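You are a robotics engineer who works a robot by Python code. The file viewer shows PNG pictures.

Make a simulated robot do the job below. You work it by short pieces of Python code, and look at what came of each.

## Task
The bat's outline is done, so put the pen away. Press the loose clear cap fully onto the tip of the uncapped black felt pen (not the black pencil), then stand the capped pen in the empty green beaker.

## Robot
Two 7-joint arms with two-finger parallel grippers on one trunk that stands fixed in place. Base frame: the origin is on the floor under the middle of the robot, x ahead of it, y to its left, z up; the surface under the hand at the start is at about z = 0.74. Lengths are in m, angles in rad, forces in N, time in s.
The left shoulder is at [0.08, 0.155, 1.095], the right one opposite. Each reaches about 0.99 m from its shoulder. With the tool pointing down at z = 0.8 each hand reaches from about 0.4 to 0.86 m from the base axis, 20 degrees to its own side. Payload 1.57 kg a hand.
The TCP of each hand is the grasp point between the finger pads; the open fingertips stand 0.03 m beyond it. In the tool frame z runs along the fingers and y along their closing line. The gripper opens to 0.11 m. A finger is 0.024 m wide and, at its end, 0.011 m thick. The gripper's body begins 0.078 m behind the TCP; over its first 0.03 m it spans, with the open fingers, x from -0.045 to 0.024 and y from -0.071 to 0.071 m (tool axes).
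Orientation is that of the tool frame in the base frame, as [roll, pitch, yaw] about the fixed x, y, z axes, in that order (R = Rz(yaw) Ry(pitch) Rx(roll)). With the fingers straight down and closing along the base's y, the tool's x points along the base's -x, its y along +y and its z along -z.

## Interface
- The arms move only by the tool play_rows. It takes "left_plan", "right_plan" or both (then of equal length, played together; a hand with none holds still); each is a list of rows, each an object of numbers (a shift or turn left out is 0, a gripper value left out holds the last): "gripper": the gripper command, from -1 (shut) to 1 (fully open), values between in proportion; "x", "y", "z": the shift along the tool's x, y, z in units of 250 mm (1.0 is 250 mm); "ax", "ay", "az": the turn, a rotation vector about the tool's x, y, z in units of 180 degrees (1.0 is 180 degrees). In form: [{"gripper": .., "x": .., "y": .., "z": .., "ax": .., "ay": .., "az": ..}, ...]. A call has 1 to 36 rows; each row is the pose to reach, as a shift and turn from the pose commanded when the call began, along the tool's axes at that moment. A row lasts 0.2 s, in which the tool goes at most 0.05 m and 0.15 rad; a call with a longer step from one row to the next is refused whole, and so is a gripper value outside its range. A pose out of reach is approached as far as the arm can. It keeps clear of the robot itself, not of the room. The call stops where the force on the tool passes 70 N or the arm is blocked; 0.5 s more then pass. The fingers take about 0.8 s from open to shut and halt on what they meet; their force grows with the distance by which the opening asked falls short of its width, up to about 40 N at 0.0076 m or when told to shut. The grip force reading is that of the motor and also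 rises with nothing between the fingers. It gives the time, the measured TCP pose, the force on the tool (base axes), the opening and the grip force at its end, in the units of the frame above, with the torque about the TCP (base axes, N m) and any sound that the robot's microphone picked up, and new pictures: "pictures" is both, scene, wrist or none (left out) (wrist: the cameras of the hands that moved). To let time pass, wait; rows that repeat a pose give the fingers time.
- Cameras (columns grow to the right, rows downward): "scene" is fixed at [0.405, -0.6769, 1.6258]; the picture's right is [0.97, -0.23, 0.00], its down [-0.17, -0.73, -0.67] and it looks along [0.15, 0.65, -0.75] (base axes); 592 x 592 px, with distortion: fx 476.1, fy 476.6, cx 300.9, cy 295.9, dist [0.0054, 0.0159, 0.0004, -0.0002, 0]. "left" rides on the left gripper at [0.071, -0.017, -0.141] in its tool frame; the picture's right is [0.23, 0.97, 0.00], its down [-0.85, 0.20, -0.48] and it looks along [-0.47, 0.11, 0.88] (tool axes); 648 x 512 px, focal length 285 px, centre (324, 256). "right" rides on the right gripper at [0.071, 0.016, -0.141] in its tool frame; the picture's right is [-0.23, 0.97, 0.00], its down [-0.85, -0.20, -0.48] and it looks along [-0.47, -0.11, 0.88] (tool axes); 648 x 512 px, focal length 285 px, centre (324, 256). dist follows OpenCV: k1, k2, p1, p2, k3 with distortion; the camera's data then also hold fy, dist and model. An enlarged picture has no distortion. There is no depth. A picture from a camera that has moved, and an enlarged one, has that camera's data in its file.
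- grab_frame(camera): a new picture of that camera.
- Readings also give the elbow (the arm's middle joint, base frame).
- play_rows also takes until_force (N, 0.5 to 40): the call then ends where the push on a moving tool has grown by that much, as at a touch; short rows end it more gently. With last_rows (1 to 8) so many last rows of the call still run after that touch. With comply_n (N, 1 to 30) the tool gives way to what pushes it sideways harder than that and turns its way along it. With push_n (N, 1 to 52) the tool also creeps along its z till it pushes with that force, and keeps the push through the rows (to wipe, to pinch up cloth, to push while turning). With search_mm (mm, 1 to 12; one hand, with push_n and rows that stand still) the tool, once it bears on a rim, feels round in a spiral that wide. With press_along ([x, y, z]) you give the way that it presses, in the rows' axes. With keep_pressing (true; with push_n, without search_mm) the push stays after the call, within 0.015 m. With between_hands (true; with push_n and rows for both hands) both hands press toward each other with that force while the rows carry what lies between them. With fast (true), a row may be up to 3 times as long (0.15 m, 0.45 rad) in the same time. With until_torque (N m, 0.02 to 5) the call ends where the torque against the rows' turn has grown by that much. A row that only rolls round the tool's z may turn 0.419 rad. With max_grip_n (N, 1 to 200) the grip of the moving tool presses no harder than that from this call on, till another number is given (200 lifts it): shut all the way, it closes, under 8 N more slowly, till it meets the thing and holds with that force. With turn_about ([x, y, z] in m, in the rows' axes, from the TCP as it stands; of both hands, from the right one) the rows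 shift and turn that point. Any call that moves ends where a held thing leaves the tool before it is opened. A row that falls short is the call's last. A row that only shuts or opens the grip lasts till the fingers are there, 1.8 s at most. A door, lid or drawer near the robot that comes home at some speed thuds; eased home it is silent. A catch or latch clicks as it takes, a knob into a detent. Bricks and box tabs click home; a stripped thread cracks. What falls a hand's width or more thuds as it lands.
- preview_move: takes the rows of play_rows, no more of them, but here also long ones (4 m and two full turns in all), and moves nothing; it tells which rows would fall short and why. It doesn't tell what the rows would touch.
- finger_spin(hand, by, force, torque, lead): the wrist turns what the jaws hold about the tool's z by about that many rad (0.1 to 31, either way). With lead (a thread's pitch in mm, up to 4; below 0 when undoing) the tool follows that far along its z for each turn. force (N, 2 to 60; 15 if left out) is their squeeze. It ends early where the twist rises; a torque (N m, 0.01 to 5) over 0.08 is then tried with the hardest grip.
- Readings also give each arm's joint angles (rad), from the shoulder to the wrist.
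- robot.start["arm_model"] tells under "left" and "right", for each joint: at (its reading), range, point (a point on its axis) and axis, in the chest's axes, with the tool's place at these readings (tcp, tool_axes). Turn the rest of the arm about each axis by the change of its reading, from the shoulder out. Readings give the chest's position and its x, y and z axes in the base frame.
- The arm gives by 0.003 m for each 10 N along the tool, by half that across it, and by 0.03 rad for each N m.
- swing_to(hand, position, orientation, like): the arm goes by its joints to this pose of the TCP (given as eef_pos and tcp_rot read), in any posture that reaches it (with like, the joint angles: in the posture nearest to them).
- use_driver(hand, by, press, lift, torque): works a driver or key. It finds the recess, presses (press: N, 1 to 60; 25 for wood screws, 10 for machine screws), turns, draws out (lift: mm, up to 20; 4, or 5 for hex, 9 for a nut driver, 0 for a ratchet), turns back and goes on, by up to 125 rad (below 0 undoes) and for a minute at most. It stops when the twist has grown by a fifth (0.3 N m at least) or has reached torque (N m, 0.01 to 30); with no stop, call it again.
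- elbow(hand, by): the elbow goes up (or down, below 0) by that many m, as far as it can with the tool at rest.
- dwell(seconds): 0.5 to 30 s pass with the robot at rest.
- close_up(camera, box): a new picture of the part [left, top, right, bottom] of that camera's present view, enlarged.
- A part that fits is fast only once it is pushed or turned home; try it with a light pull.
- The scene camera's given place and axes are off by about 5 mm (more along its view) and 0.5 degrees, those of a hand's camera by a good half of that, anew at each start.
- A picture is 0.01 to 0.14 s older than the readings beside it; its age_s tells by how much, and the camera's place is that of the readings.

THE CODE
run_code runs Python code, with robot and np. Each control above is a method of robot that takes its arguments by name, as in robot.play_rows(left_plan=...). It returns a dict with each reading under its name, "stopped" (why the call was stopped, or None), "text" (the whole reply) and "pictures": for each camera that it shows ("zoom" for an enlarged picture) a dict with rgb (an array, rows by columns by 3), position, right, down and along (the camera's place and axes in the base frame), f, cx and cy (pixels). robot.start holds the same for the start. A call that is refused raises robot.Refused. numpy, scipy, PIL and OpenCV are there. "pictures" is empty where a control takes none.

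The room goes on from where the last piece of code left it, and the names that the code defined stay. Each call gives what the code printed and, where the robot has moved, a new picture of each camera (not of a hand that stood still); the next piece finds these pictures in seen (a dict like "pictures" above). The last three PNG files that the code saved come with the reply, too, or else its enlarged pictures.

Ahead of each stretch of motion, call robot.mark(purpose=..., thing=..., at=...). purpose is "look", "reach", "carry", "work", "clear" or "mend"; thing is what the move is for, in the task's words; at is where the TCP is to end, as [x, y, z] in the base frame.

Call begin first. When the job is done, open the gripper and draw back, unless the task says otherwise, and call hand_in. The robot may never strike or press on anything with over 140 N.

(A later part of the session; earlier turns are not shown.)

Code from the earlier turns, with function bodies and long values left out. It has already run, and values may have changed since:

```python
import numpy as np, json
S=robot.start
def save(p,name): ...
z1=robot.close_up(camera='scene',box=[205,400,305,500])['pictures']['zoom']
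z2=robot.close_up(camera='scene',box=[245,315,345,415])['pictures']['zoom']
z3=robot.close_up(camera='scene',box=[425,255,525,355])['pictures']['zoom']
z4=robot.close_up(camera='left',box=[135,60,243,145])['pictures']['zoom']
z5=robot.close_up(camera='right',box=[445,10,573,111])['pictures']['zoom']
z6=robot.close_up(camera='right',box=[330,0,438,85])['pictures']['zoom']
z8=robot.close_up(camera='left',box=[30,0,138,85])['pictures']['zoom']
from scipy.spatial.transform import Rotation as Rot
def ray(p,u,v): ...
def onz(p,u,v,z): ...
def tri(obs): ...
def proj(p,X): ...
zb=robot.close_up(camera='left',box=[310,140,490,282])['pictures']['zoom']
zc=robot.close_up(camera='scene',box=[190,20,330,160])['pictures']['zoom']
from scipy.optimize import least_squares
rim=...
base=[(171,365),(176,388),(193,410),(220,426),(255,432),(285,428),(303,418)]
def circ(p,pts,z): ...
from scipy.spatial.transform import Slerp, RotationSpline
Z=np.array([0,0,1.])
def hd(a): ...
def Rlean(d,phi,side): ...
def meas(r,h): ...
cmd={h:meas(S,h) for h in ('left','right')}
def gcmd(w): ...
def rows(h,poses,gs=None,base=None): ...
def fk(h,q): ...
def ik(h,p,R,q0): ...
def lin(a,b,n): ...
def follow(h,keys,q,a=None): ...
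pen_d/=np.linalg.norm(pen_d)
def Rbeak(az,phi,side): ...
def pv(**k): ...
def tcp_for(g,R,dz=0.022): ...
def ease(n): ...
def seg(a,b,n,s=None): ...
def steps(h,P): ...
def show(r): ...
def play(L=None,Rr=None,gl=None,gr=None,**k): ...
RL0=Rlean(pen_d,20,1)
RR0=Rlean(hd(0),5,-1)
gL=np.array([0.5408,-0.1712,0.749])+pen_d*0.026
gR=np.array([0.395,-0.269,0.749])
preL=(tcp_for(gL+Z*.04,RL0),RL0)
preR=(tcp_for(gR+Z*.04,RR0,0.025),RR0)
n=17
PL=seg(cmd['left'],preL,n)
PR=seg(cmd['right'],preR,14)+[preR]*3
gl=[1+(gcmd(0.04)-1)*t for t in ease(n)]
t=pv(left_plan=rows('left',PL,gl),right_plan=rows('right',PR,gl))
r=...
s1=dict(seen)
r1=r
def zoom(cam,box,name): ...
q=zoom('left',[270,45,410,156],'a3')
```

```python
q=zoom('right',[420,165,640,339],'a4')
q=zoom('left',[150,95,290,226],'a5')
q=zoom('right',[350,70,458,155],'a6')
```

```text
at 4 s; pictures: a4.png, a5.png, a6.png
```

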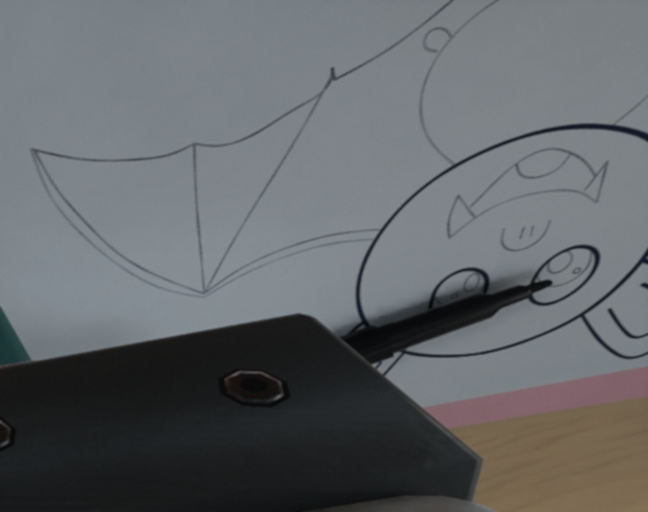

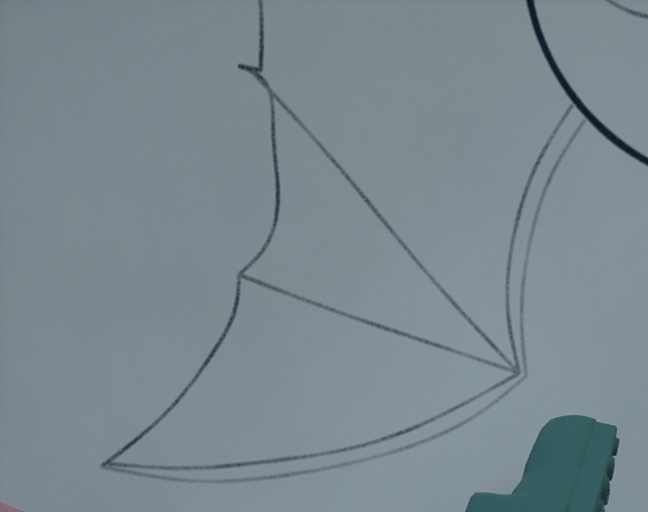

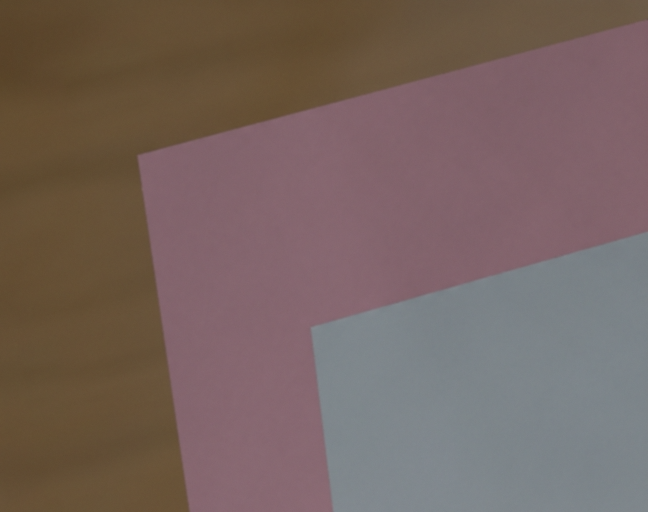

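```python
CAM={'scene':0,'left':1,'right':2}
def corr(p,cam,X):
    e=X[6*CAM[cam]:6*CAM[cam]+6]
    C=np.column_stack([p['right'],p['down'],p['along']]); C2=C@Rot.from_rotvec(e[3:]).as_matrix()
    q=dict(p); q['position']=np.asarray(p['position'])+C@e[:3]; q['right'],q['down'],q['along']=C2.T; return q
l1=s1['left']; rr1=s1['right']
OBS={ # name:(on paper, [(pic,cam,u,v,sigma_px)])
'wing':(1,[(z2,'scene',219,389,1),(z4,'left',205,136,1),(z5,'right',173,161,1),(a4,'right',204,292,1),(a5,'left',519,372.5,1),(a2,'left',47,94.5,1)]),
'eye':(1,[(z2,'scene',207.5,143.5,1),(z4,'left',607.5,311,1),(z5,'right',621,126,1),(a4,'right',577,270.5,1),(a3,'left',413.5,74,1)]),
'wtip':(1,[(z2,'scene',78.5,544.5,1),(z1,'scene',315,43,1),(z8,'left',620,165.5,1),(a4,'right',33,150,1),(a5,'left',105,464.5,1)]),
'wmid':(1,[(z2,'scene',81,435,1),(a4,'right',195,144.5,1),(a5,'left',240.5,274,1)]),
'fang':(1,[(z2,'scene',173,239,1),(z4,'left',464,187,1),(z5,'right',459,66,1),(a4,'right',450,237.5,1),(a3,'left',169,253.5,1)]),
'wc1':(1,[(z1,'scene',112,132,1),(a6,'right',311,327,1),(l1,'left',53,189.5,.7)]),
'pc1':(1,[(z1,'scene',56,190,1),(a6,'right',138,155.5,1),(l1,'left',15,198,.7)]),
'wc2':(1,[(z2,'scene',445,486,1),(z4,'left',4,364,1.5),(l1,'left',319.5,296.5,.7)]),
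'tip':(0,[(z2,'scene',208,160,1.5),(z4,'left',563,293,1.5),(z5,'right',588,124,1.5),(a3,'left',372.5,122,1.5),(a4,'right',551,283,1.5)]),
'butt':(0,[(z2,'scene',377,433,3),(z4,'left',73,311,4),(z5,'right',49,418,3),(a2,'left',241,421,3)]),
'mouth':(0,[(z1,'scene',364,253,1),(z6,'right',248,82,1.5),(z8,'left',260,83,1.5),(a1,'right',333,358.5,1)]),
'capend':(0,[(z1,'scene',203,288,1.5),(a1,'right',261.5,71,1.5)]),
}
names=list(OBS)
def unpack(X):
    P={}
    for i,nm in enumerate(names):
        P[nm]=X[19+3*i:22+3*i]
    return P
def resid(X):
    P=unpack(X); res=[]
    for nm in names:
        fl,ob=OBS[nm]
        for p,cam,u,v,sg in ob:
            q=corr(p,cam,X); dist=np.linalg.norm(P[nm]-q['position'])
            s=np.hypot(sg,0.0003*p['f']/dist)
            res+=list((proj(q,P[nm])-[u,v])/s)
        if fl: res.append((P[nm][2]-X[18])/0.0002)
    res+=list(X[:6]/[.005,.005,.008,.009,.009,.009])+list(X[6:12]/([.003]*3+[.005]*3))+list(X[12:18]/([.003]*3+[.005]*3))
    return np.array(res)
X0=np.r_[np.zeros(18),0.743,np.concatenate([tri([(o[0],o[2],o[3]) for o in OBS[nm][1]])[0] for nm in names])]
sol=least_squares(resid,X0,x_scale=0.001); XC=sol.x
cov=np.linalg.inv(sol.jac.T@sol.jac); sd=np.sqrt(np.diag(cov))
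print('cost',sol.cost,len(sol.fun),np.abs(sol.fun).max()); print(XC[:18].reshape(3,6)); print('paper z',XC[18],sd[18])
P=unpack(XC)
for k in ('tip','butt','mouth','capend'): print(k,P[k],sd[19+3*names.index(k):22+3*names.index(k)])
print(np.linalg.norm(P['tip']-P['butt']),np.linalg.norm(P['mouth']-P['capend']))
d=P['tip']-P['butt']; print(np.degrees(np.arctan2(d[1],d[0]))); d=P['mouth']-P['capend']; print(np.degrees(np.arctan2(d[1],d[0])))
zc_=P['tip'][2]
c3=corr(a3,'left',XC); c2=corr(a2,'left',XC); c1=corr(a1,'right',XC)
D=lambda c,a,b,z:np.linalg.norm(onz(c,*a,z)-onz(c,*b,z))*1000
print('barrel',D(c2,(235,275),(301,287),zc_),'neck',D(c3,(301,340),(355,350),zc_),D(c3,(322,238),(370,247),zc_),'tip->shoulder',D(c3,(372.5,122),(308,435),zc_),'tip->neck',D(c3,(372.5,122),(346,241),zc_),'cap',D(c1,(300,365),(366,351),P['mouth'][2]))
# fingertip corners in the tool frame (on plane x=0.012)
for h,c,pts in (('left',c2,[(162,156),(468,224)]),('right',c1,[(146,252),(446,186)])):
    p,R=meas(r1,h)
    for u,v in pts:
        o,dd=ray(c,u,v); o=R.T@(o-p); dd=R.T@dd; print(h,o+dd*(0.03-o[2])/dd[2])
```

```text
cost 11.866710625912745 122 1.6242405385920673
[[-0.0005 -0.0016 -0.013   0.0013 -0.0009 -0.0032]
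 [ 0.0007 -0.0022  0.0038 -0.0001  0.0009  0.0016]
 [-0.0038  0.0025  0.001   0.0054  0.0017 -0.0066]]
paper z 0.7403889135822621 0.00195196857115013
tip [ 0.5047 -0.0369  0.7454] [0.0008 0.0009 0.002 ]
butt [ 0.5404 -0.1702  0.7464] [0.001  0.0011 0.0022]
mouth [ 0.4306 -0.2698  0.7452] [0.0009 0.0011 0.002 ]
capend [ 0.3767 -0.2703  0.7455] [0.001  0.0011 0.0023]
0.13805214367697455 0.05397633925637808
105.01667762517586
0.49695426375958346
barrel 11.066099741450365 neck 8.59964996433741 7.567906356254898 tip->shoulder 46.569456665810684 tip->neck 17.433236114409024 cap 12.175596093435269
left [ 0.012  -0.0203  0.03  ]
left [0.012  0.0216 0.03  ]
right [ 0.0098 -0.0216  0.03  ]
right [0.01   0.0207 0.03  ]
at 4 s; pictures: none, as the robot has not moved
```

```python
FING=[(a2,'left',r1,(162,156),-1),(a2,'left',r1,(468,224),1),(a1,'right',r1,(146,252),-1),(a1,'right',r1,(446,186),1),(zb,'left',S,(375,325),1)]
def resid2(X):
    res=list(resid(X[:-2]))
    for p,h,rd,uv,sgn in FING:
        t,R=meas(rd,h); w=rd[h+'_gripper_width']
        Pw=t+R@np.array([X[-2],sgn*(w/2+X[-1]),0.03])
        res+=list((proj(corr(p,h,X),Pw)-uv)/2.0)
    res+=[(X[-2]-0.012)/0.0007,(X[-1]-0.001)/0.0005]
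    return np.array(res)
sol=least_squares(resid2,np.r_[XC,0.012,0.001],x_scale=0.001); XC=sol.x
cov=np.linalg.inv(sol.jac.T@sol.jac); sd=np.sqrt(np.diag(cov))
print('cost',sol.cost,np.abs(sol.fun).max()); print(XC[:18].reshape(3,6)); print('paper z',XC[18],sd[18],XC[-2:])
P=unpack(XC)
for k in ('tip','butt','mouth','capend'): print(k,P[k],sd[19+3*names.index(k):22+3*names.index(k)])
cz=corr(z3,'scene',XC)
print('base',circ(cz,base,XC[18]))
for z in (0.83,0.835,0.84,0.845): print(z,circ(cz,rim,z))
```

```text
cost 19.32786656061672 2.132154166232965
[[-0.0013 -0.0018 -0.0141  0.0004 -0.0001 -0.0007]
 [ 0.0001 -0.0022  0.0044  0.0001  0.0011  0.0049]
 [-0.0036  0.0006  0.0012  0.0042 -0.0003 -0.0046]]
paper z 0.7389703457927371 0.000870061168838635 [0.0117 0.0008]
tip [ 0.5045 -0.0367  0.7439] [0.0003 0.0004 0.0009]
butt [ 0.5399 -0.1704  0.7453] [0.0005 0.0005 0.0015]
mouth [ 0.4297 -0.2697  0.7437] [0.0004 0.0003 0.001 ]
capend [ 0.3755 -0.2701  0.744 ] [0.0006 0.0004 0.0015]
base (array([ 0.9567, -0.0678,  0.0285]), np.float64(0.0005634870861452104))
0.83 (array([ 0.9628, -0.0608,  0.0371]), np.float64(0.0010048591804398058))
0.835 (array([ 0.9593, -0.0647,  0.0369]), np.float64(0.000998637332783034))
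0.84 (array([ 0.9559, -0.0686,  0.0367]), np.float64(0.0009924154850220884))
0.845 (array([ 0.9524, -0.0724,  0.0364]), np.float64(0.000986193637518215))
at 4 s; pictures: none, as the robot has not moved
```

```python
o,dd=ray(corr(zc,'scene',XC),72,203); pc=o+dd*(0.1156-o[1])/dd[1]; t0,R0=meas(S,'left'); print('camera housing extreme in tool',R0.T@(pc-t0))
pen_d=P['tip']-P['butt']; pen_d[2]=0; pen_d/=np.linalg.norm(pen_d)
cap_d=P['mouth']-P['capend']; cap_d[2]=0; cap_d/=np.linalg.norm(cap_d)
PHL,PHR=15,5
RL0=Rlean(pen_d,PHL,1); RR0=Rlean(cap_d,PHR,-1)
gL=P['butt']+pen_d*0.026; gL[2]=0.7442
gR=P['capend']+cap_d*0.016; gR[2]=0.7438
def low(phi): return 0.03*np.cos(np.radians(phi))+0.012*np.sin(np.radians(phi))
dzL=(0.7398+low(PHL)-gL[2])/np.cos(np.radians(PHL)); dzR=(0.7393+low(PHR)-gR[2])/np.cos(np.radians(PHR))
GL=(tcp_for(gL,RL0,dzL),RL0); GR=(tcp_for(gR,RR0,dzR),RR0); print(GL[0],GR[0],dzL,dzR)
s=[0.12,0.38,0.66,0.86,0.96,1.0]
PL=seg(cmd['left'],GL,6,s); PR=seg(cmd['right'],GR,6,s)
g=[gcmd(0.04-0.014*t) for t in s]
t=pv(left_plan=rows('left',PL,g),right_plan=rows('right',PR,g)); print(t)
if 'every row' in t:
    robot.mark(purpose='reach',thing='black felt pen (left hand) and clear cap (right hand)',at=GL[0].tolist())
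    r=play(PL,PR,g,g); r2=r
    q=zoom('right',[260,165,400,276],'b1'); q=zoom('left',[260,170,400,281],'b2')
```

```text
camera housing extreme in tool [ 0.0935 -0.0172 -0.1556]
[ 0.5352 -0.1525  0.7719] [ 0.3892 -0.27    0.7702] 0.028660175115369196 0.026532674693365944
every row is in reach
t 6.3 stopped None
left [ 0.5346 -0.1517  0.7726] dp [-0.5518  0.7759  0.7164] drot [-0.0023 -0.0022 -0.0064] F [-0.8, 1.2, 4.8] T [-0.04, 0.06, -0.01] w 0.0258 gf 1.5
right [ 0.3895 -0.2702  0.7715] dp [ 0.2701 -0.1861  1.2683] drot [-0.0005 -0.0057 -0.0002] F [0.1, -0.9, 0.5] T [-0.02, -0.03, 0.02] w 0.0248 gf 0.7
at 6 s; pictures: scene, right, left, b1.png, b2.png
```

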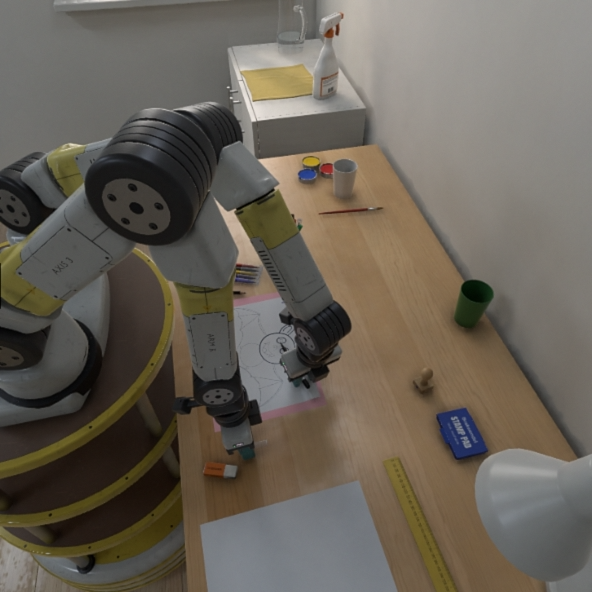

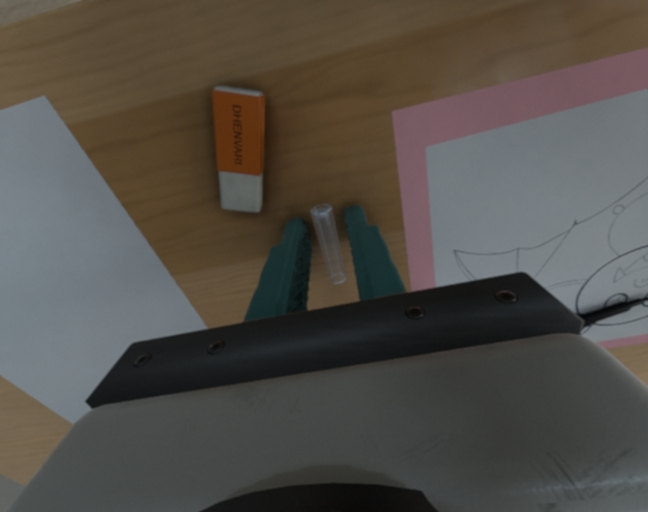

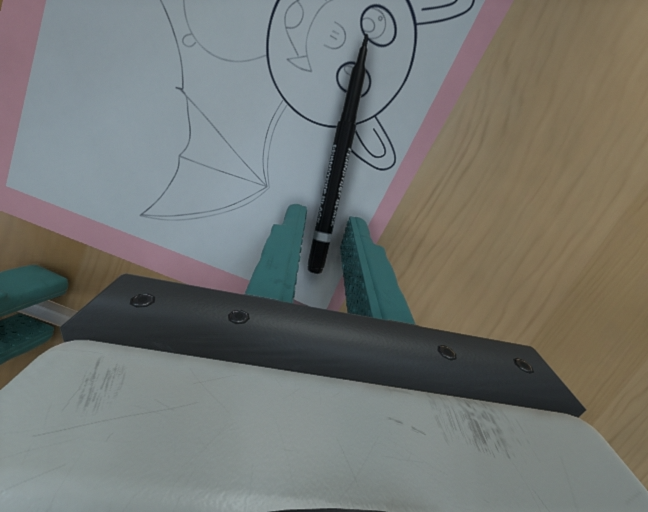

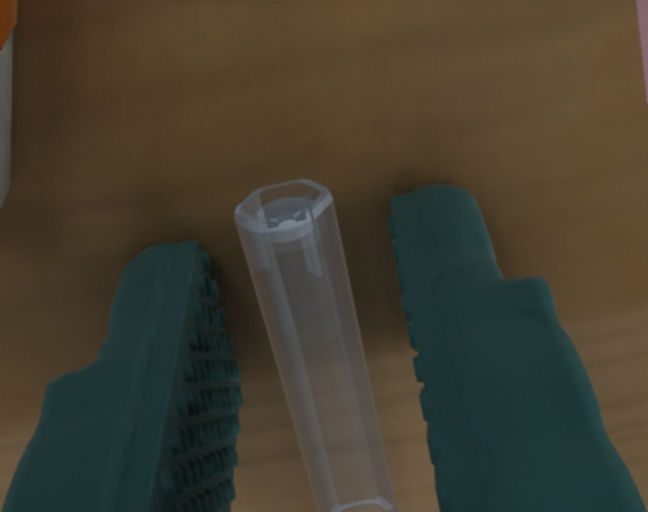

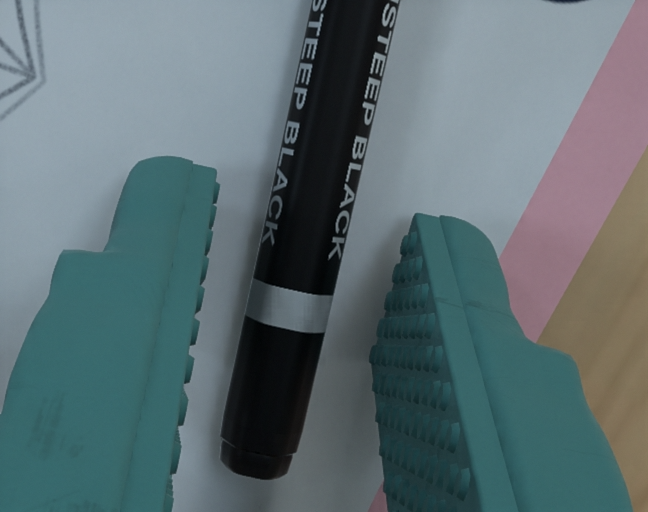

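```python
GL=(GL[0]+Z*0.0016,RL0); GR=(GR[0]-cap_d*0.0015+Z*0.0006,RR0)
g=[gcmd(0.022),gcmd(0.016),gcmd(0.010),-1,-1]
robot.mark(purpose='reach',thing='black felt pen (left hand) and clear cap (right hand)',at=GL[0].tolist())
r=play([GL]*5,[GR]*5,g,g); r3=r
q=zoom('right',[260,185,400,296],'b3'); q=zoom('left',[260,170,400,281],'b4'); q=zoom('left',[280,20,420,131],'b5')
```

```text
t 7.9 stopped None
left [ 0.5359 -0.151   0.7733] dp [ 0.7482  1.4759 -0.1836] drot [0.0005 0.0027 0.0027] F [0.8, 0.2, 3.4] T [0.01, -0.02, 0.03] w 0.0099 gf 39.2
right [ 0.3874 -0.269   0.7718] dp [-0.33    1.0255  0.9683] drot [-0.0036  0.0022  0.0016] F [0.7, 0.2, -0.2] T [-0.02, -0.01, -0.02] w 0.0116 gf 39.6
at 8 s; pictures: scene, right, left, b3.png, b4.png, b5.png
```

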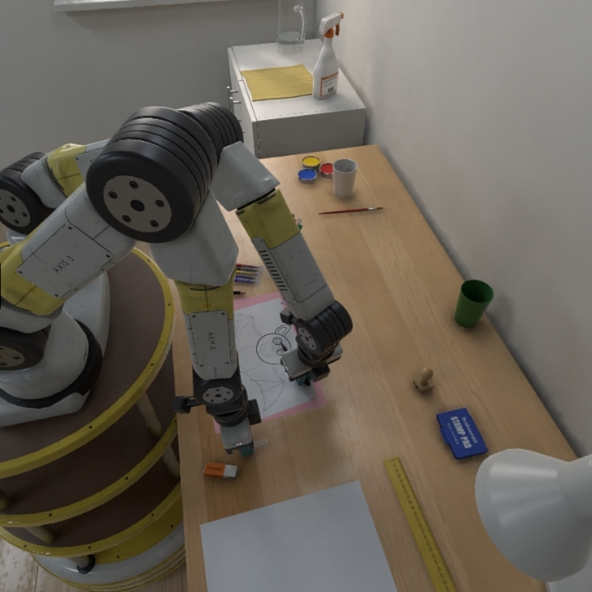

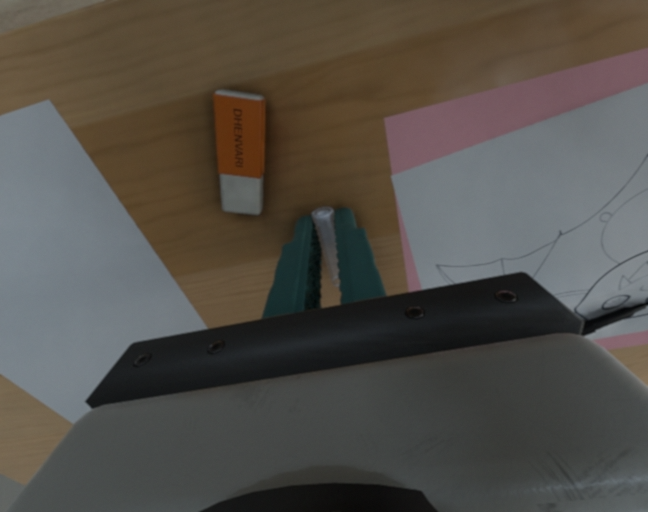

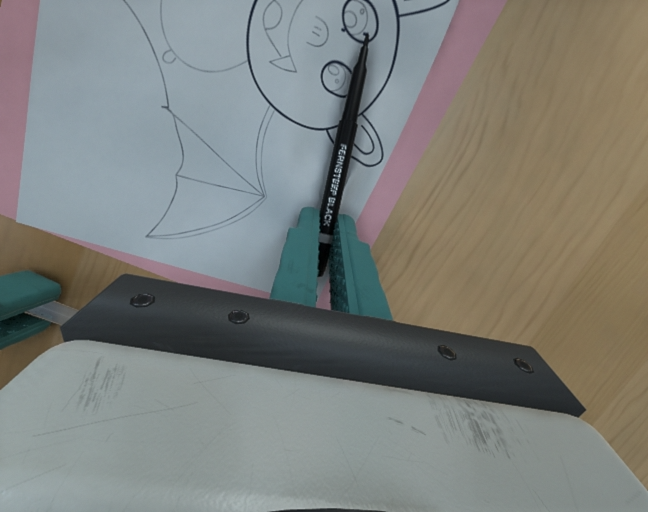

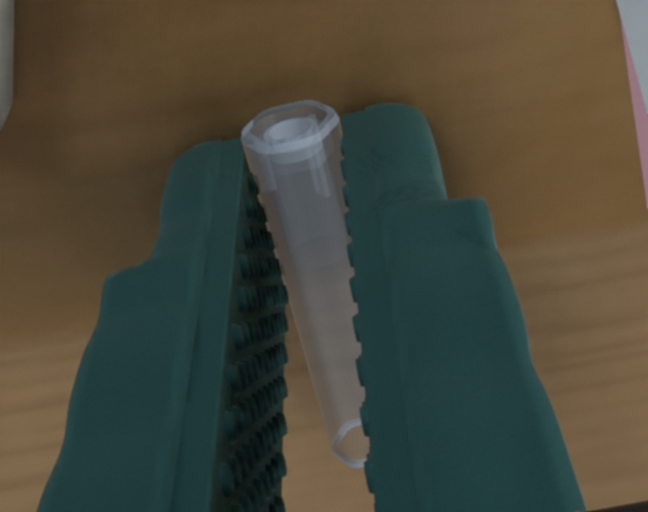

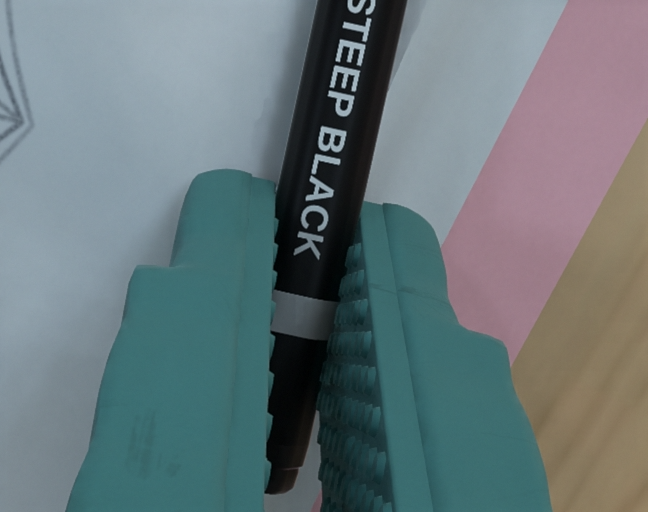

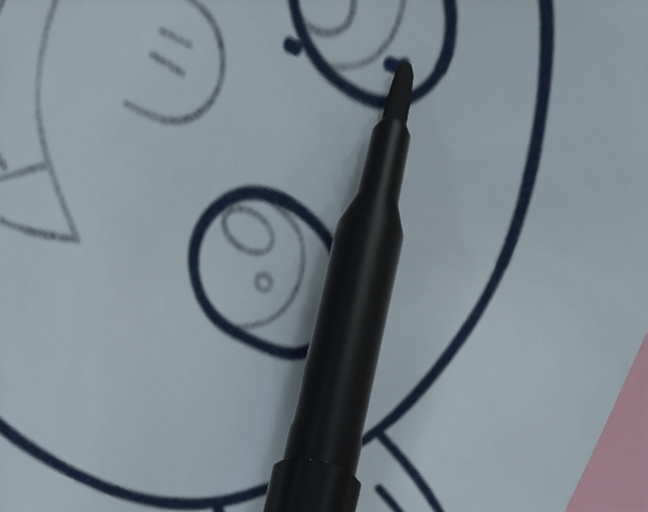

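```python
s3=dict(seen)
q=zoom('scene',[180,275,350,445],'c1'); q=zoom('right',[540,270,648,355],'c2'); q=zoom('left',[270,230,378,315],'c3')
print(r3['text'])
cl=corr(s3['left'],'left',XC)
for nm,uv in (('wing',(264.5,196)),('wtip',(147,236.5)),('wc1',(17,221))): print(nm,P[nm],onz(cl,*uv,0.739))
cr=corr(s3['right'],'right',XC)
print('pc1',P['pc1'],onz(cr,385,118,0.739)); print(tri([(cl,147,236.5),(cr,437,265.5)]),tri([(cl,17,221),(cr,391.5,175.5)]))
```

```text
time_s: 7.9
left_eef_pos: [0.5359, -0.151, 0.7733]
left_tcp_rot: [-3.139, -0.263, 1.832]
left_ft_force: [0.8, 0.2, 3.4]
left_mean force: [-0.09, 0.14, 3.16]
left_wrist_torque: [0.01, -0.02, 0.03]
left_gripper_width: 0.0099
left_grip_force: 39.2
left_joint angles: [-0.51, 1.133, 0.197, 1.473, -0.59, 0.949, -0.236]
left_elbow: [0.4021, -0.0088, 1.2532]
right_eef_pos: [0.3874, -0.269, 0.7718]
right_tcp_rot: [-3.138, 0.085, -3.132]
right_ft_force: [0.7, 0.2, -0.2]
right_mean force: [0.14, 0.17, 0.33]
right_wrist_torque: [-0.02, -0.01, -0.02]
right_gripper_width: 0.0116
right_grip_force: 39.6
right_joint angles: [0.164, 0.679, -0.271, 2.482, -0.323, -0.152, -0.056]
right_elbow: [0.3519, -0.2546, 1.365]
left joints allow a turn about the tool's z of: [3.142, -2.967]
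right joints allow a turn about the tool's z of: [4.887, -2.967]
chest position: [0.0839, -0.0016, 1.0957]
chest axes: [[1.0, 0.0, -0.0033], [0.0, 1.0, 0.0012], [0.0033, -0.0012, 1.0]]
wing [ 0.4883 -0.1363  0.7389] [ 0.4917 -0.1419  0.739 ]
wtip [ 0.4266 -0.1872  0.739 ] [ 0.4369 -0.1983  0.739 ]
wc1 [ 0.3527 -0.2052  0.739 ] [ 0.3658 -0.2235  0.739 ]
pc1 [ 0.3316 -0.2221  0.739 ] [ 0.3337 -0.2276  0.739 ]
(array([ 0.4374, -0.1996,  0.7386]), array([0.0014, 0.0014])) (array([ 0.3652, -0.2255,  0.7374]), array([0.0014, 0.0014]))
at 8 s; pictures: c1.png, c2.png, c3.png
```

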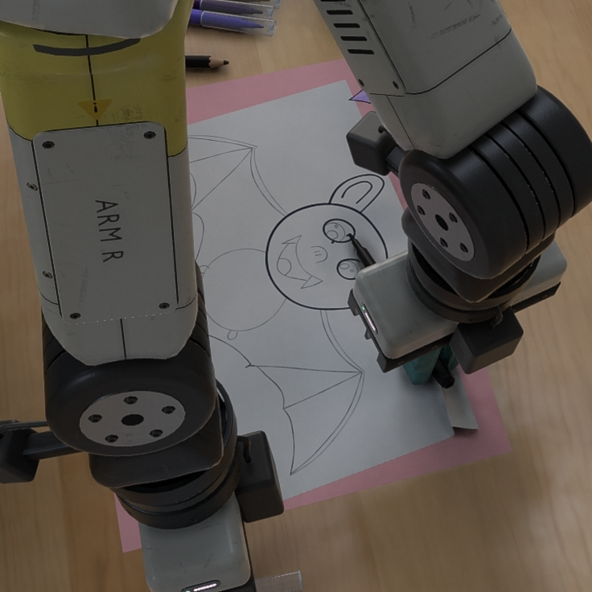

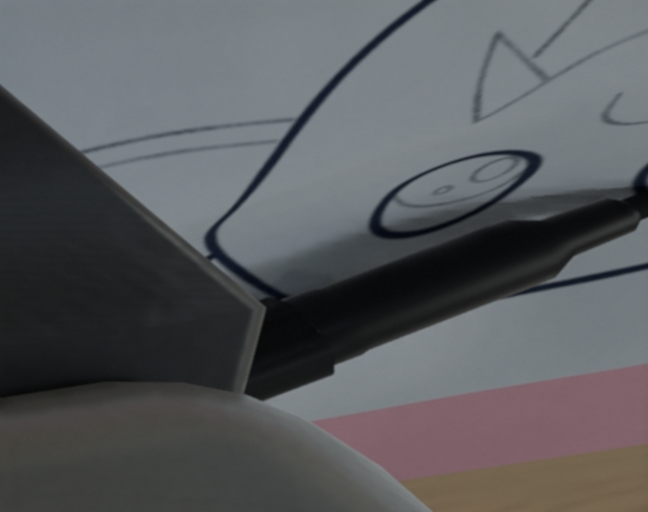

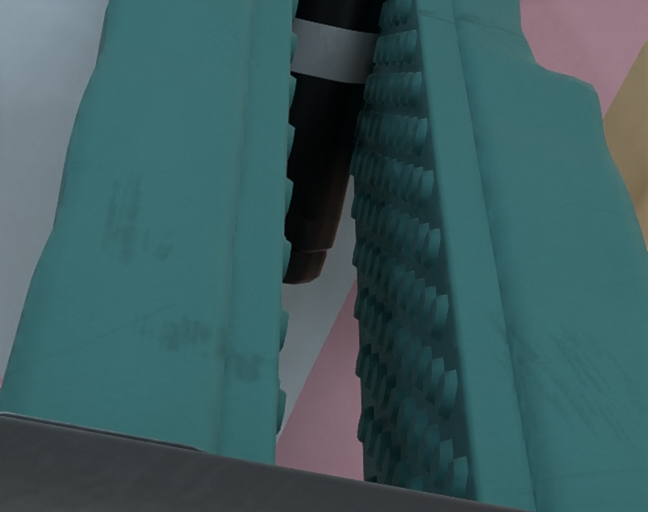

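```python
q=zoom('scene',[280,355,340,415],'c4'); q=zoom('scene',[250,315,310,375],'c5'); q=zoom('left',[260,90,420,216],'c6')
print(tri([(corr(b5,'left',XC),405,60),(corr(c1,'scene',XC),348,234)]))
print(tri([(corr(b5,'left',XC),317,468),(corr(c2,'right',XC),316,332)]))
```

```text
(array([ 0.505 , -0.0325,  0.7372]), array([0.0004, 0.0004]))
(array([ 0.5179, -0.082 ,  0.7483]), array([0.0007, 0.0007]))
at 8 s; pictures: c4.png, c5.png, c6.png
```

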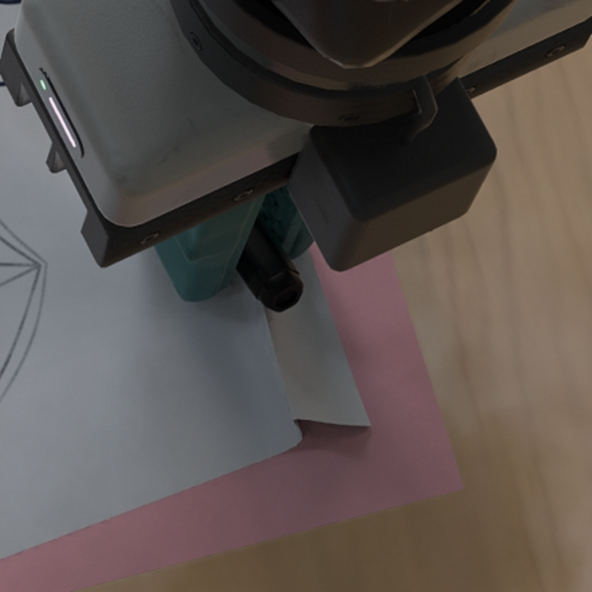

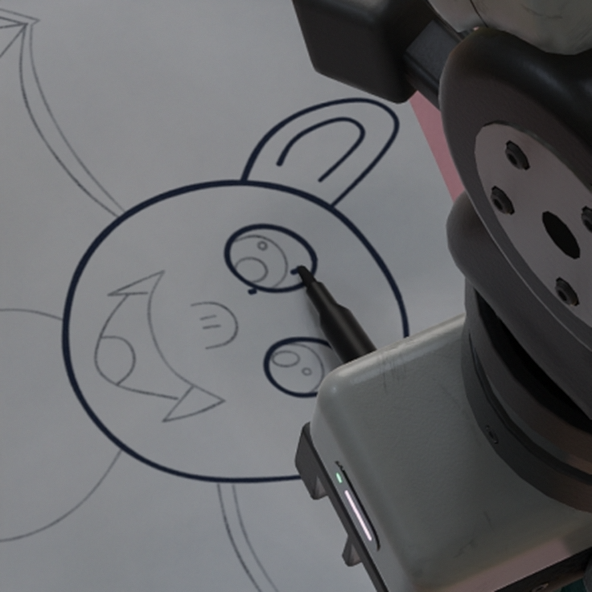

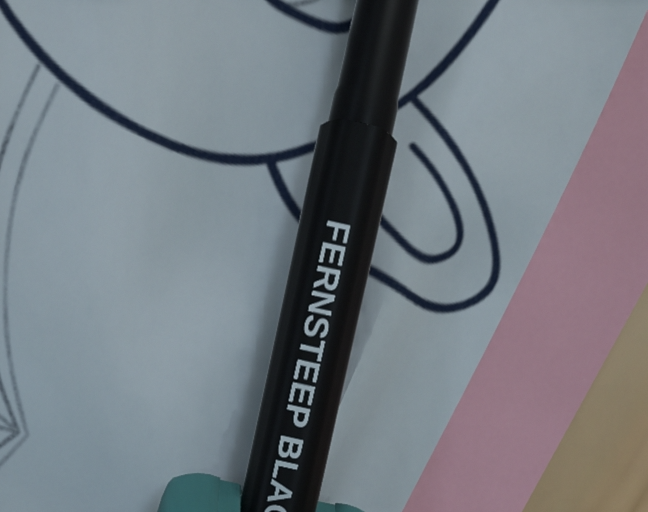

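```python
p0,R0=cmd['left']; cor=np.array([-0.012,0,0.03]); c0=p0+R0@cor
PL=[];PR=[]
for dphi,dz in ((3,0.001),(6,0.005),(7.5,0.012),(8,0.020),(8,0.025)):
    R=Rlean(pen_d,PHL+dphi,1); PL.append((c0+Z*dz-R@cor,R)); PR.append((GR[0]+Z*dz,RR0))
robot.mark(purpose='carry',thing='black felt pen and clear cap',at=PL[-1][0].tolist())
r=play(PL,PR); r4=r
q=zoom('scene',[265,335,345,415],'d1'); q=zoom('left',[280,10,420,121],'d2'); q=zoom('scene',[215,400,295,480],'d3')
```

```text
t 9.3 stopped None
left [ 0.5361 -0.1571  0.7973] dp [-0.2057 -0.272  -1.4039] drot [-0.0032 -0.0014  0.0038] F [0.1, -0.7, -0.2] T [0.0, 0.03, 0.02] w 0.0098 gf 39.5
right [ 0.3882 -0.2704  0.7959] dp [ 0.47   -0.3745  0.0683] drot [-0.0036  0.0022  0.0016] F [-0.9, 0.8, 0.7] T [0.01, -0.03, 0.02] w 0.0116 gf 40.1
at 9 s; pictures: scene, right, left, d1.png, d2.png, d3.png
```

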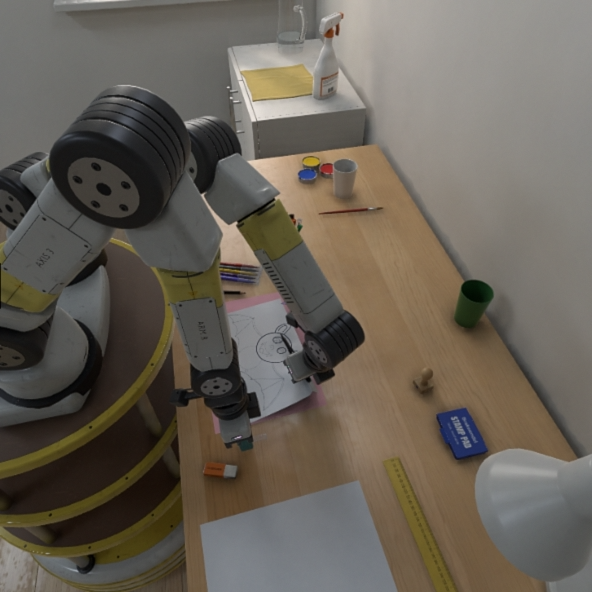

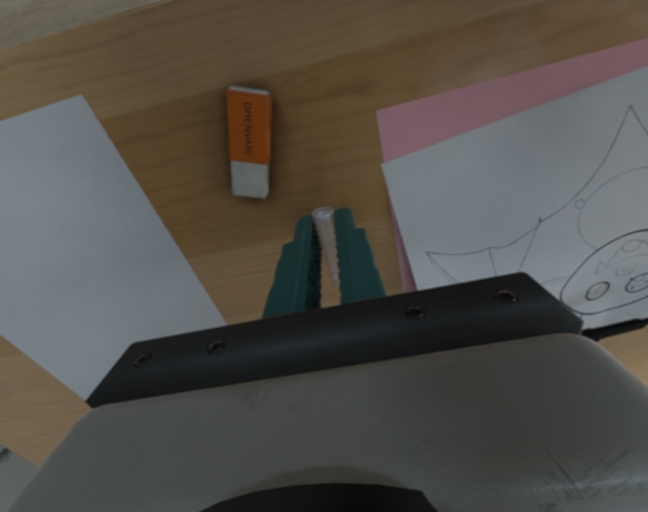

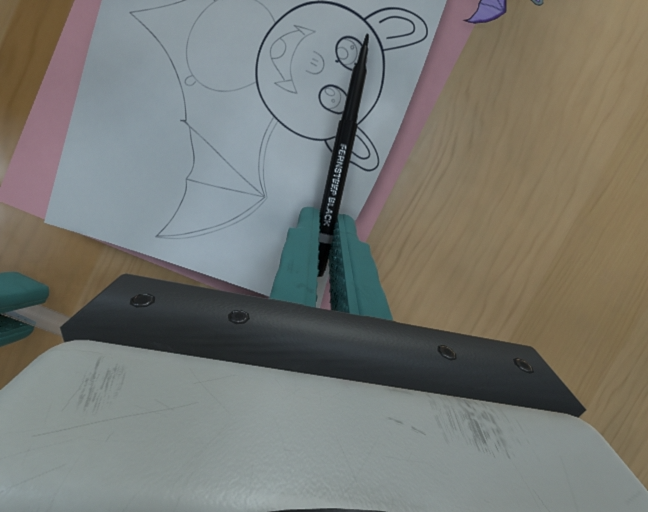

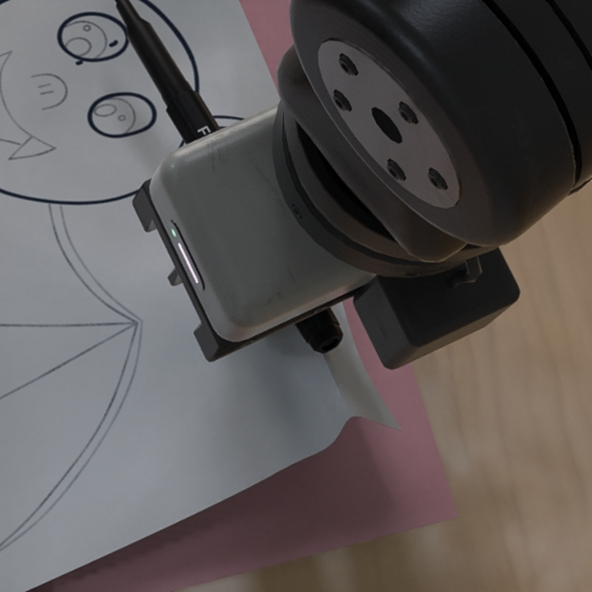

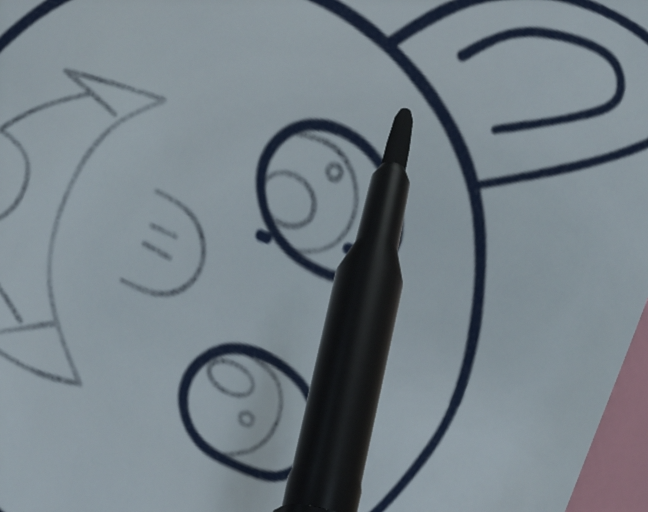

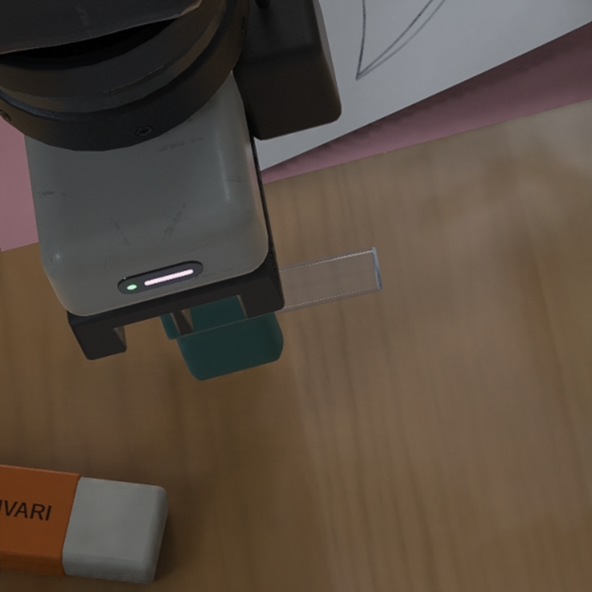

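```python
s4=dict(seen)
qL=np.array(r4['left_joint angles']); qR=np.array(r4['right_joint angles'])
# pen in the left tool frame: on the pads' mid-plane; tip and butt from left + scene cameras
tL,RLm=meas(r4,'left'); tL3,RL3=meas(r3,'left')
def intool(X,t,R): return R.T@(X-t)
tip3=tri([(corr(b5,'left',XC),405,60),(corr(c5,'scene',XC),299,266)]); butt3=tri([(corr(c3,'left',XC),292,272),(corr(c4,'scene',XC),287,297)])
print(tip3,intool(tip3[0],tL3,RL3),butt3,intool(butt3[0],tL3,RL3),np.linalg.norm(tip3[0]-butt3[0]))
tipT=intool(tip3[0],tL3,RL3); buttT=intool(butt3[0],tL3,RL3)
tipW=tL+RLm@tipT; dW=RLm@(tipT-buttT); dW/=np.linalg.norm(dW); print(tipW,dW,np.degrees(np.arctan2((tipT-buttT)[2],(tipT-buttT)[0])))
tR,RRm=meas(r4,'right'); tR3,RR3=meas(r3,'right')
mouthT=intool(P['mouth'],tR3,RR3); endT=intool(P['capend'],tR3,RR3); print(mouthT,endT)
def Rcap(m,roll):
    mh=np.array([m[0],m[1],0]); mh/=np.linalg.norm(mh)
    R=Rlean(mh,PHR,-1); R=Rot.from_rotvec(np.cross(mh,m)).as_matrix()@R
    return Rot.from_rotvec(m*np.radians(roll)).as_matrix()@R
def segd(a,b,c,d):
    s=np.linspace(0,1,15); A=a+np.outer(s,b-a); B=c+np.outer(s,d-c)
    return np.min(np.linalg.norm(A[:,None]-B[None],axis=2))
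def caps(h,q):
    t,R,pts=fk(h,q)
    return [(pts[1],pts[3],0.06),(pts[3],pts[4],0.06),(pts[4],pts[5],0.048),(pts[5],t-R[:,2]*0.12,0.045),(t+R@[0,-.05,-.1],t+R@[0,.05,-.1],0.03),(t+R@[.075,0,-.155],t+R@[.0,0,-.17],0.025)]
def armd(qa,qb):
    return min((segd(a,b,c,d)-ra-rb,i,j) for i,(a,b,ra) in enumerate(caps('left',qa)) for j,(c,d,rb) in enumerate(caps('right',qb)))
print('now',armd(qL,qR))
for roll in (-10,-20,-30,-35,-40,-50):
    R=Rcap(-dW,roll)
    pre=(tipW+dW*0.008-R@mouthT,R); fin=(tipW-dW*0.047-R@mouthT,R)
    q1,e1=ik('right',*pre,qR); q2,e2=ik('right',*fin,q1)
    print(roll,R[:,2],q1,round(e1,3),q2,round(e2,3),armd(qL,q1),armd(qL,q2))
    print('   ',pv(right_plan=rows('right',[(pre[0]+[-.06,-.02,.02],R),pre,fin])))
```

```text
(array([ 0.5053, -0.034 ,  0.7399]), array([0.0002, 0.0002])) [0.1081 0.0008 0.0637] (array([ 0.5418, -0.169 ,  0.7543]), array([0.0012, 0.0012])) [-0.0232  0.0011  0.0135] 0.14057779909480317
[ 0.5046 -0.0368  0.7805] [-0.2621  0.9645  0.0325] 20.939107316714207
[-0.0397 -0.001   0.0316] [ 0.0142 -0.0009  0.0267]
now (np.float64(0.05977999470666409), 4, 4)
-10 [-0.1525 -0.0986 -0.9834] [-0.6989  0.8999 -0.4159  1.8974  0.2395  0.6515  1.488 ] 0.001 [-0.5993  0.8844 -0.4304  1.9116  0.2126  0.6312  1.3992] 0.0 (np.float64(-0.054330515178962896), 0, 1) (np.float64(-0.07279192211116114), 0, 1)
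    right hand would fall short: row 1, 2, 3 (row 1: the arm would meet the other arm; short by 0.129 m and 0.628 rad; no clear posture reaches the last pose from here)
-20 [-0.3139 -0.144  -0.9385] [-0.6277  0.9764 -0.3623  1.7239  0.17    0.9008  1.5308] 0.001 [-0.5433  0.9639 -0.3861  1.7379  0.1407  0.8828  1.45  ] 0.0 (np.float64(-0.05981139735022382), 0, 1) (np.float64(-0.07334113577291737), 0, 1)
    right hand would fall short: row 1, 2, 3 (row 1: the arm would meet the other arm; short by 0.152 m and 0.75 rad; no clear posture reaches the last pose from here)
-30 [-0.4652 -0.1876 -0.8651] [-0.5693  1.0748 -0.3229  1.5402  0.1369  1.1464  1.544 ] 0.001 [-0.4938  1.0634 -0.351   1.5544  0.1036  1.1296  1.4688] 0.0 (np.float64(-0.09196386560537786), 0, 0) (np.float64(-0.09770666829044342), 0, 0)
    right hand would fall short: row 1, 2, 3 (row 1: the arm would meet the other arm; short by 0.172 m and 0.873 rad; no clear posture reaches the last pose from here; it does with the tool turned by [-0.157, 0.506, -0.017] rad about the base axes)
-35 [-0.5355 -0.2083 -0.8184] [-0.5444  1.1311 -0.3086  1.444   0.1277  1.2685  1.5453] 0.001 [-0.4718  1.1197 -0.3377  1.4585  0.092   1.2518  1.4719] 0.0 (np.float64(-0.10678739079701488), 0, 0) (np.float64(-0.11808191258385517), 0, 0)
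    right hand would fall short: row 1, 2, 3 (row 1: the arm would meet the other arm; short by 0.183 m and 0.942 rad; no clear posture reaches the last pose from here; it does with the tool turned by [-0.401, 0.262, 0.192] rad about the base axes)
-40 [-0.6016 -0.228  -0.7656] [-0.5216  1.1914 -0.2971  1.3445  0.1215  1.3904  1.5449] 0.002 [-0.4512  1.1801 -0.3269  1.3594  0.0831  1.3738  1.4725] 0.0 (np.float64(-0.09828543206479338), 0, 0) (np.float64(-0.10161918898107503), 1, 0)
    right hand would fall short: row 1, 2, 3 (row 1: the arm would meet the other arm; short by 0.184 m and 0.977 rad; no clear posture reaches the last pose from here; it does with the tool turned by [-0.384, 0.262, 0.227] rad about the base axes)
-50 [-0.719  -0.2641 -0.6428] [-0.4796  1.3246 -0.2807  1.1323  0.1145  1.6365  1.5416] 0.002 [-0.412   1.3125 -0.3114  1.1489  0.07    1.6194  1.469 ] 0.0 (np.float64(-0.054531454581879496), 0, 0) (np.float64(-0.062366480011318746), 1, 0)
    right hand would fall short: row 1, 2, 3 (row 1: the arm would meet the other arm; short by 0.201 m and 1.117 rad; no clear posture reaches the last pose from here)
at 9 s; pictures: scene
```

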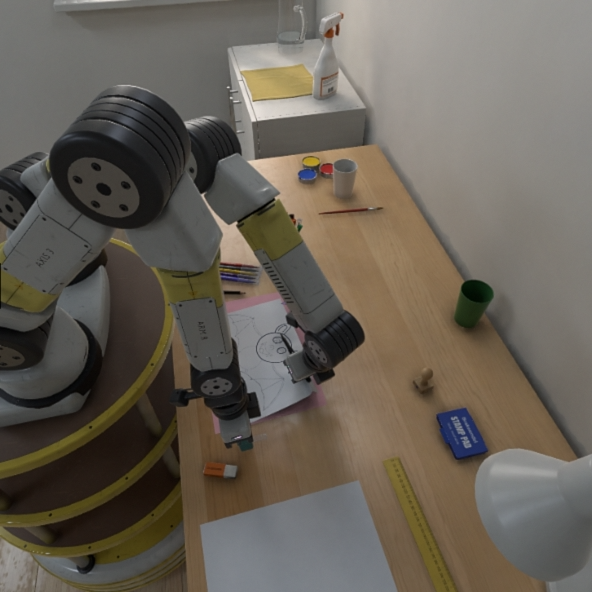

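```python
def family(h,pose,q):
    out=[q]
    for sg in (1,-1):
        qq=q.copy()
        for k in range(10):
            q0=qq.copy(); q0[2]+=sg*0.35
            qq,e=ik(h,*pose,q0)
            if e>0.01: break
            out.append(qq)
    return out
FL=family('left',(tL,RLm),qL)
for roll in (0,15,25,35,45):
    R=Rcap(-dW,roll)
    pre=(tipW+dW*0.008-R@mouthT,R); fin=(tipW-dW*0.047-R@mouthT,R)
    q1,e1=ik('right',*pre,qR); q2,e2=ik('right',*fin,q1)
    FR=family('right',pre,q1)
    best=max(((armd(a,b),i,j) for i,a in enumerate(FL) for j,b in enumerate(FR)))
    print(roll,round(e1,3),round(e2,3),armd(qL,q1),'best',best,fk('left',FL[best[1]])[2][3],fk('right',FR[best[2]])[2][3])
    print('   ',pv(right_plan=rows('right',[(pre[0]+[-.03,-.02,.02],R),pre,fin])))
q=zoom('scene',[285,355,335,405],'d4'); q=zoom('left',[260,170,400,281],'d5'); q=zoom('left',[270,230,378,315],'d6')
```

```text
0 0.001 0.0 (np.float64(-0.05560399558422653), 0, 1) best ((np.float64(-0.026514150570742093), 0, 0), 11, 13) [ 0.3791 -0.0508  1.2463] [0.3056 0.0421 1.3501]
    right hand would fall short: row 1 (row 1: the arm would meet the other arm; short by 0.111 m and 0.541 rad; no clear posture reaches the last pose from here)
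15 0.001 0.0 (np.float64(-0.08587245222171579), 0, 2) best ((np.float64(-0.024119377819879897), 1, 2), 7, 10) [0.4652 0.0757 1.1136] [ 0.365  -0.1234  1.364 ]
    right hand would fall short: row 1 (row 1: the arm would meet the other arm; short by 0.029 m and 0.157 rad; no clear posture reaches the last pose from here; it does with the tool turned by [0.436, -0.262, 0.122] rad about the base axes)
25 0.001 0.0 (np.float64(-0.08941893500952583), 1, 1) best ((np.float64(0.024784930737877964), 2, 2), 6, 9) [0.4608 0.0658 1.1397] [ 0.4285 -0.3133  1.1862]
    right hand would fall short: row 1 (row 1: joint 4 at its end (1 is at the shoulder); short by 0.162 m and 0.838 rad; no clear posture reaches the last pose from here; it does with the tool turned by [0.227, 0.052, 0.105] rad about the base axes)
35 0.001 0.0 (np.float64(-0.09159827482183534), 1, 1) best ((np.float64(0.04668027619684077), 0, 2), 7, 5) [0.4652 0.0757 1.1136] [ 0.4316 -0.26    1.2368]
    right hand would fall short: row 1, 2, 3 (row 1: joint 4 at its end (1 is at the shoulder); short by 0.194 m and 1.065 rad; no clear posture reaches the last pose from here; it does with the tool turned by [0.209, 0.052, 0.157] rad about the base axes)
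45 0.012 0.08 (np.float64(-0.08453508398363607), 1, 1) best ((np.float64(0.04992992879945925), 1, 2), 8, 0) [0.467  0.0828 1.0865] [ 0.4283 -0.1462  1.2776]
    right hand would fall short: row 1, 2, 3 (row 1: joint 4 at its end (1 is at the shoulder); short by 0.203 m and 1.169 rad; no clear posture reaches the last pose from here; it does with the tool turned by [-0.052, 0.262, 0.0] rad about the base axes)
at 9 s; pictures: scene, d4.png, d5.png, d6.png
```

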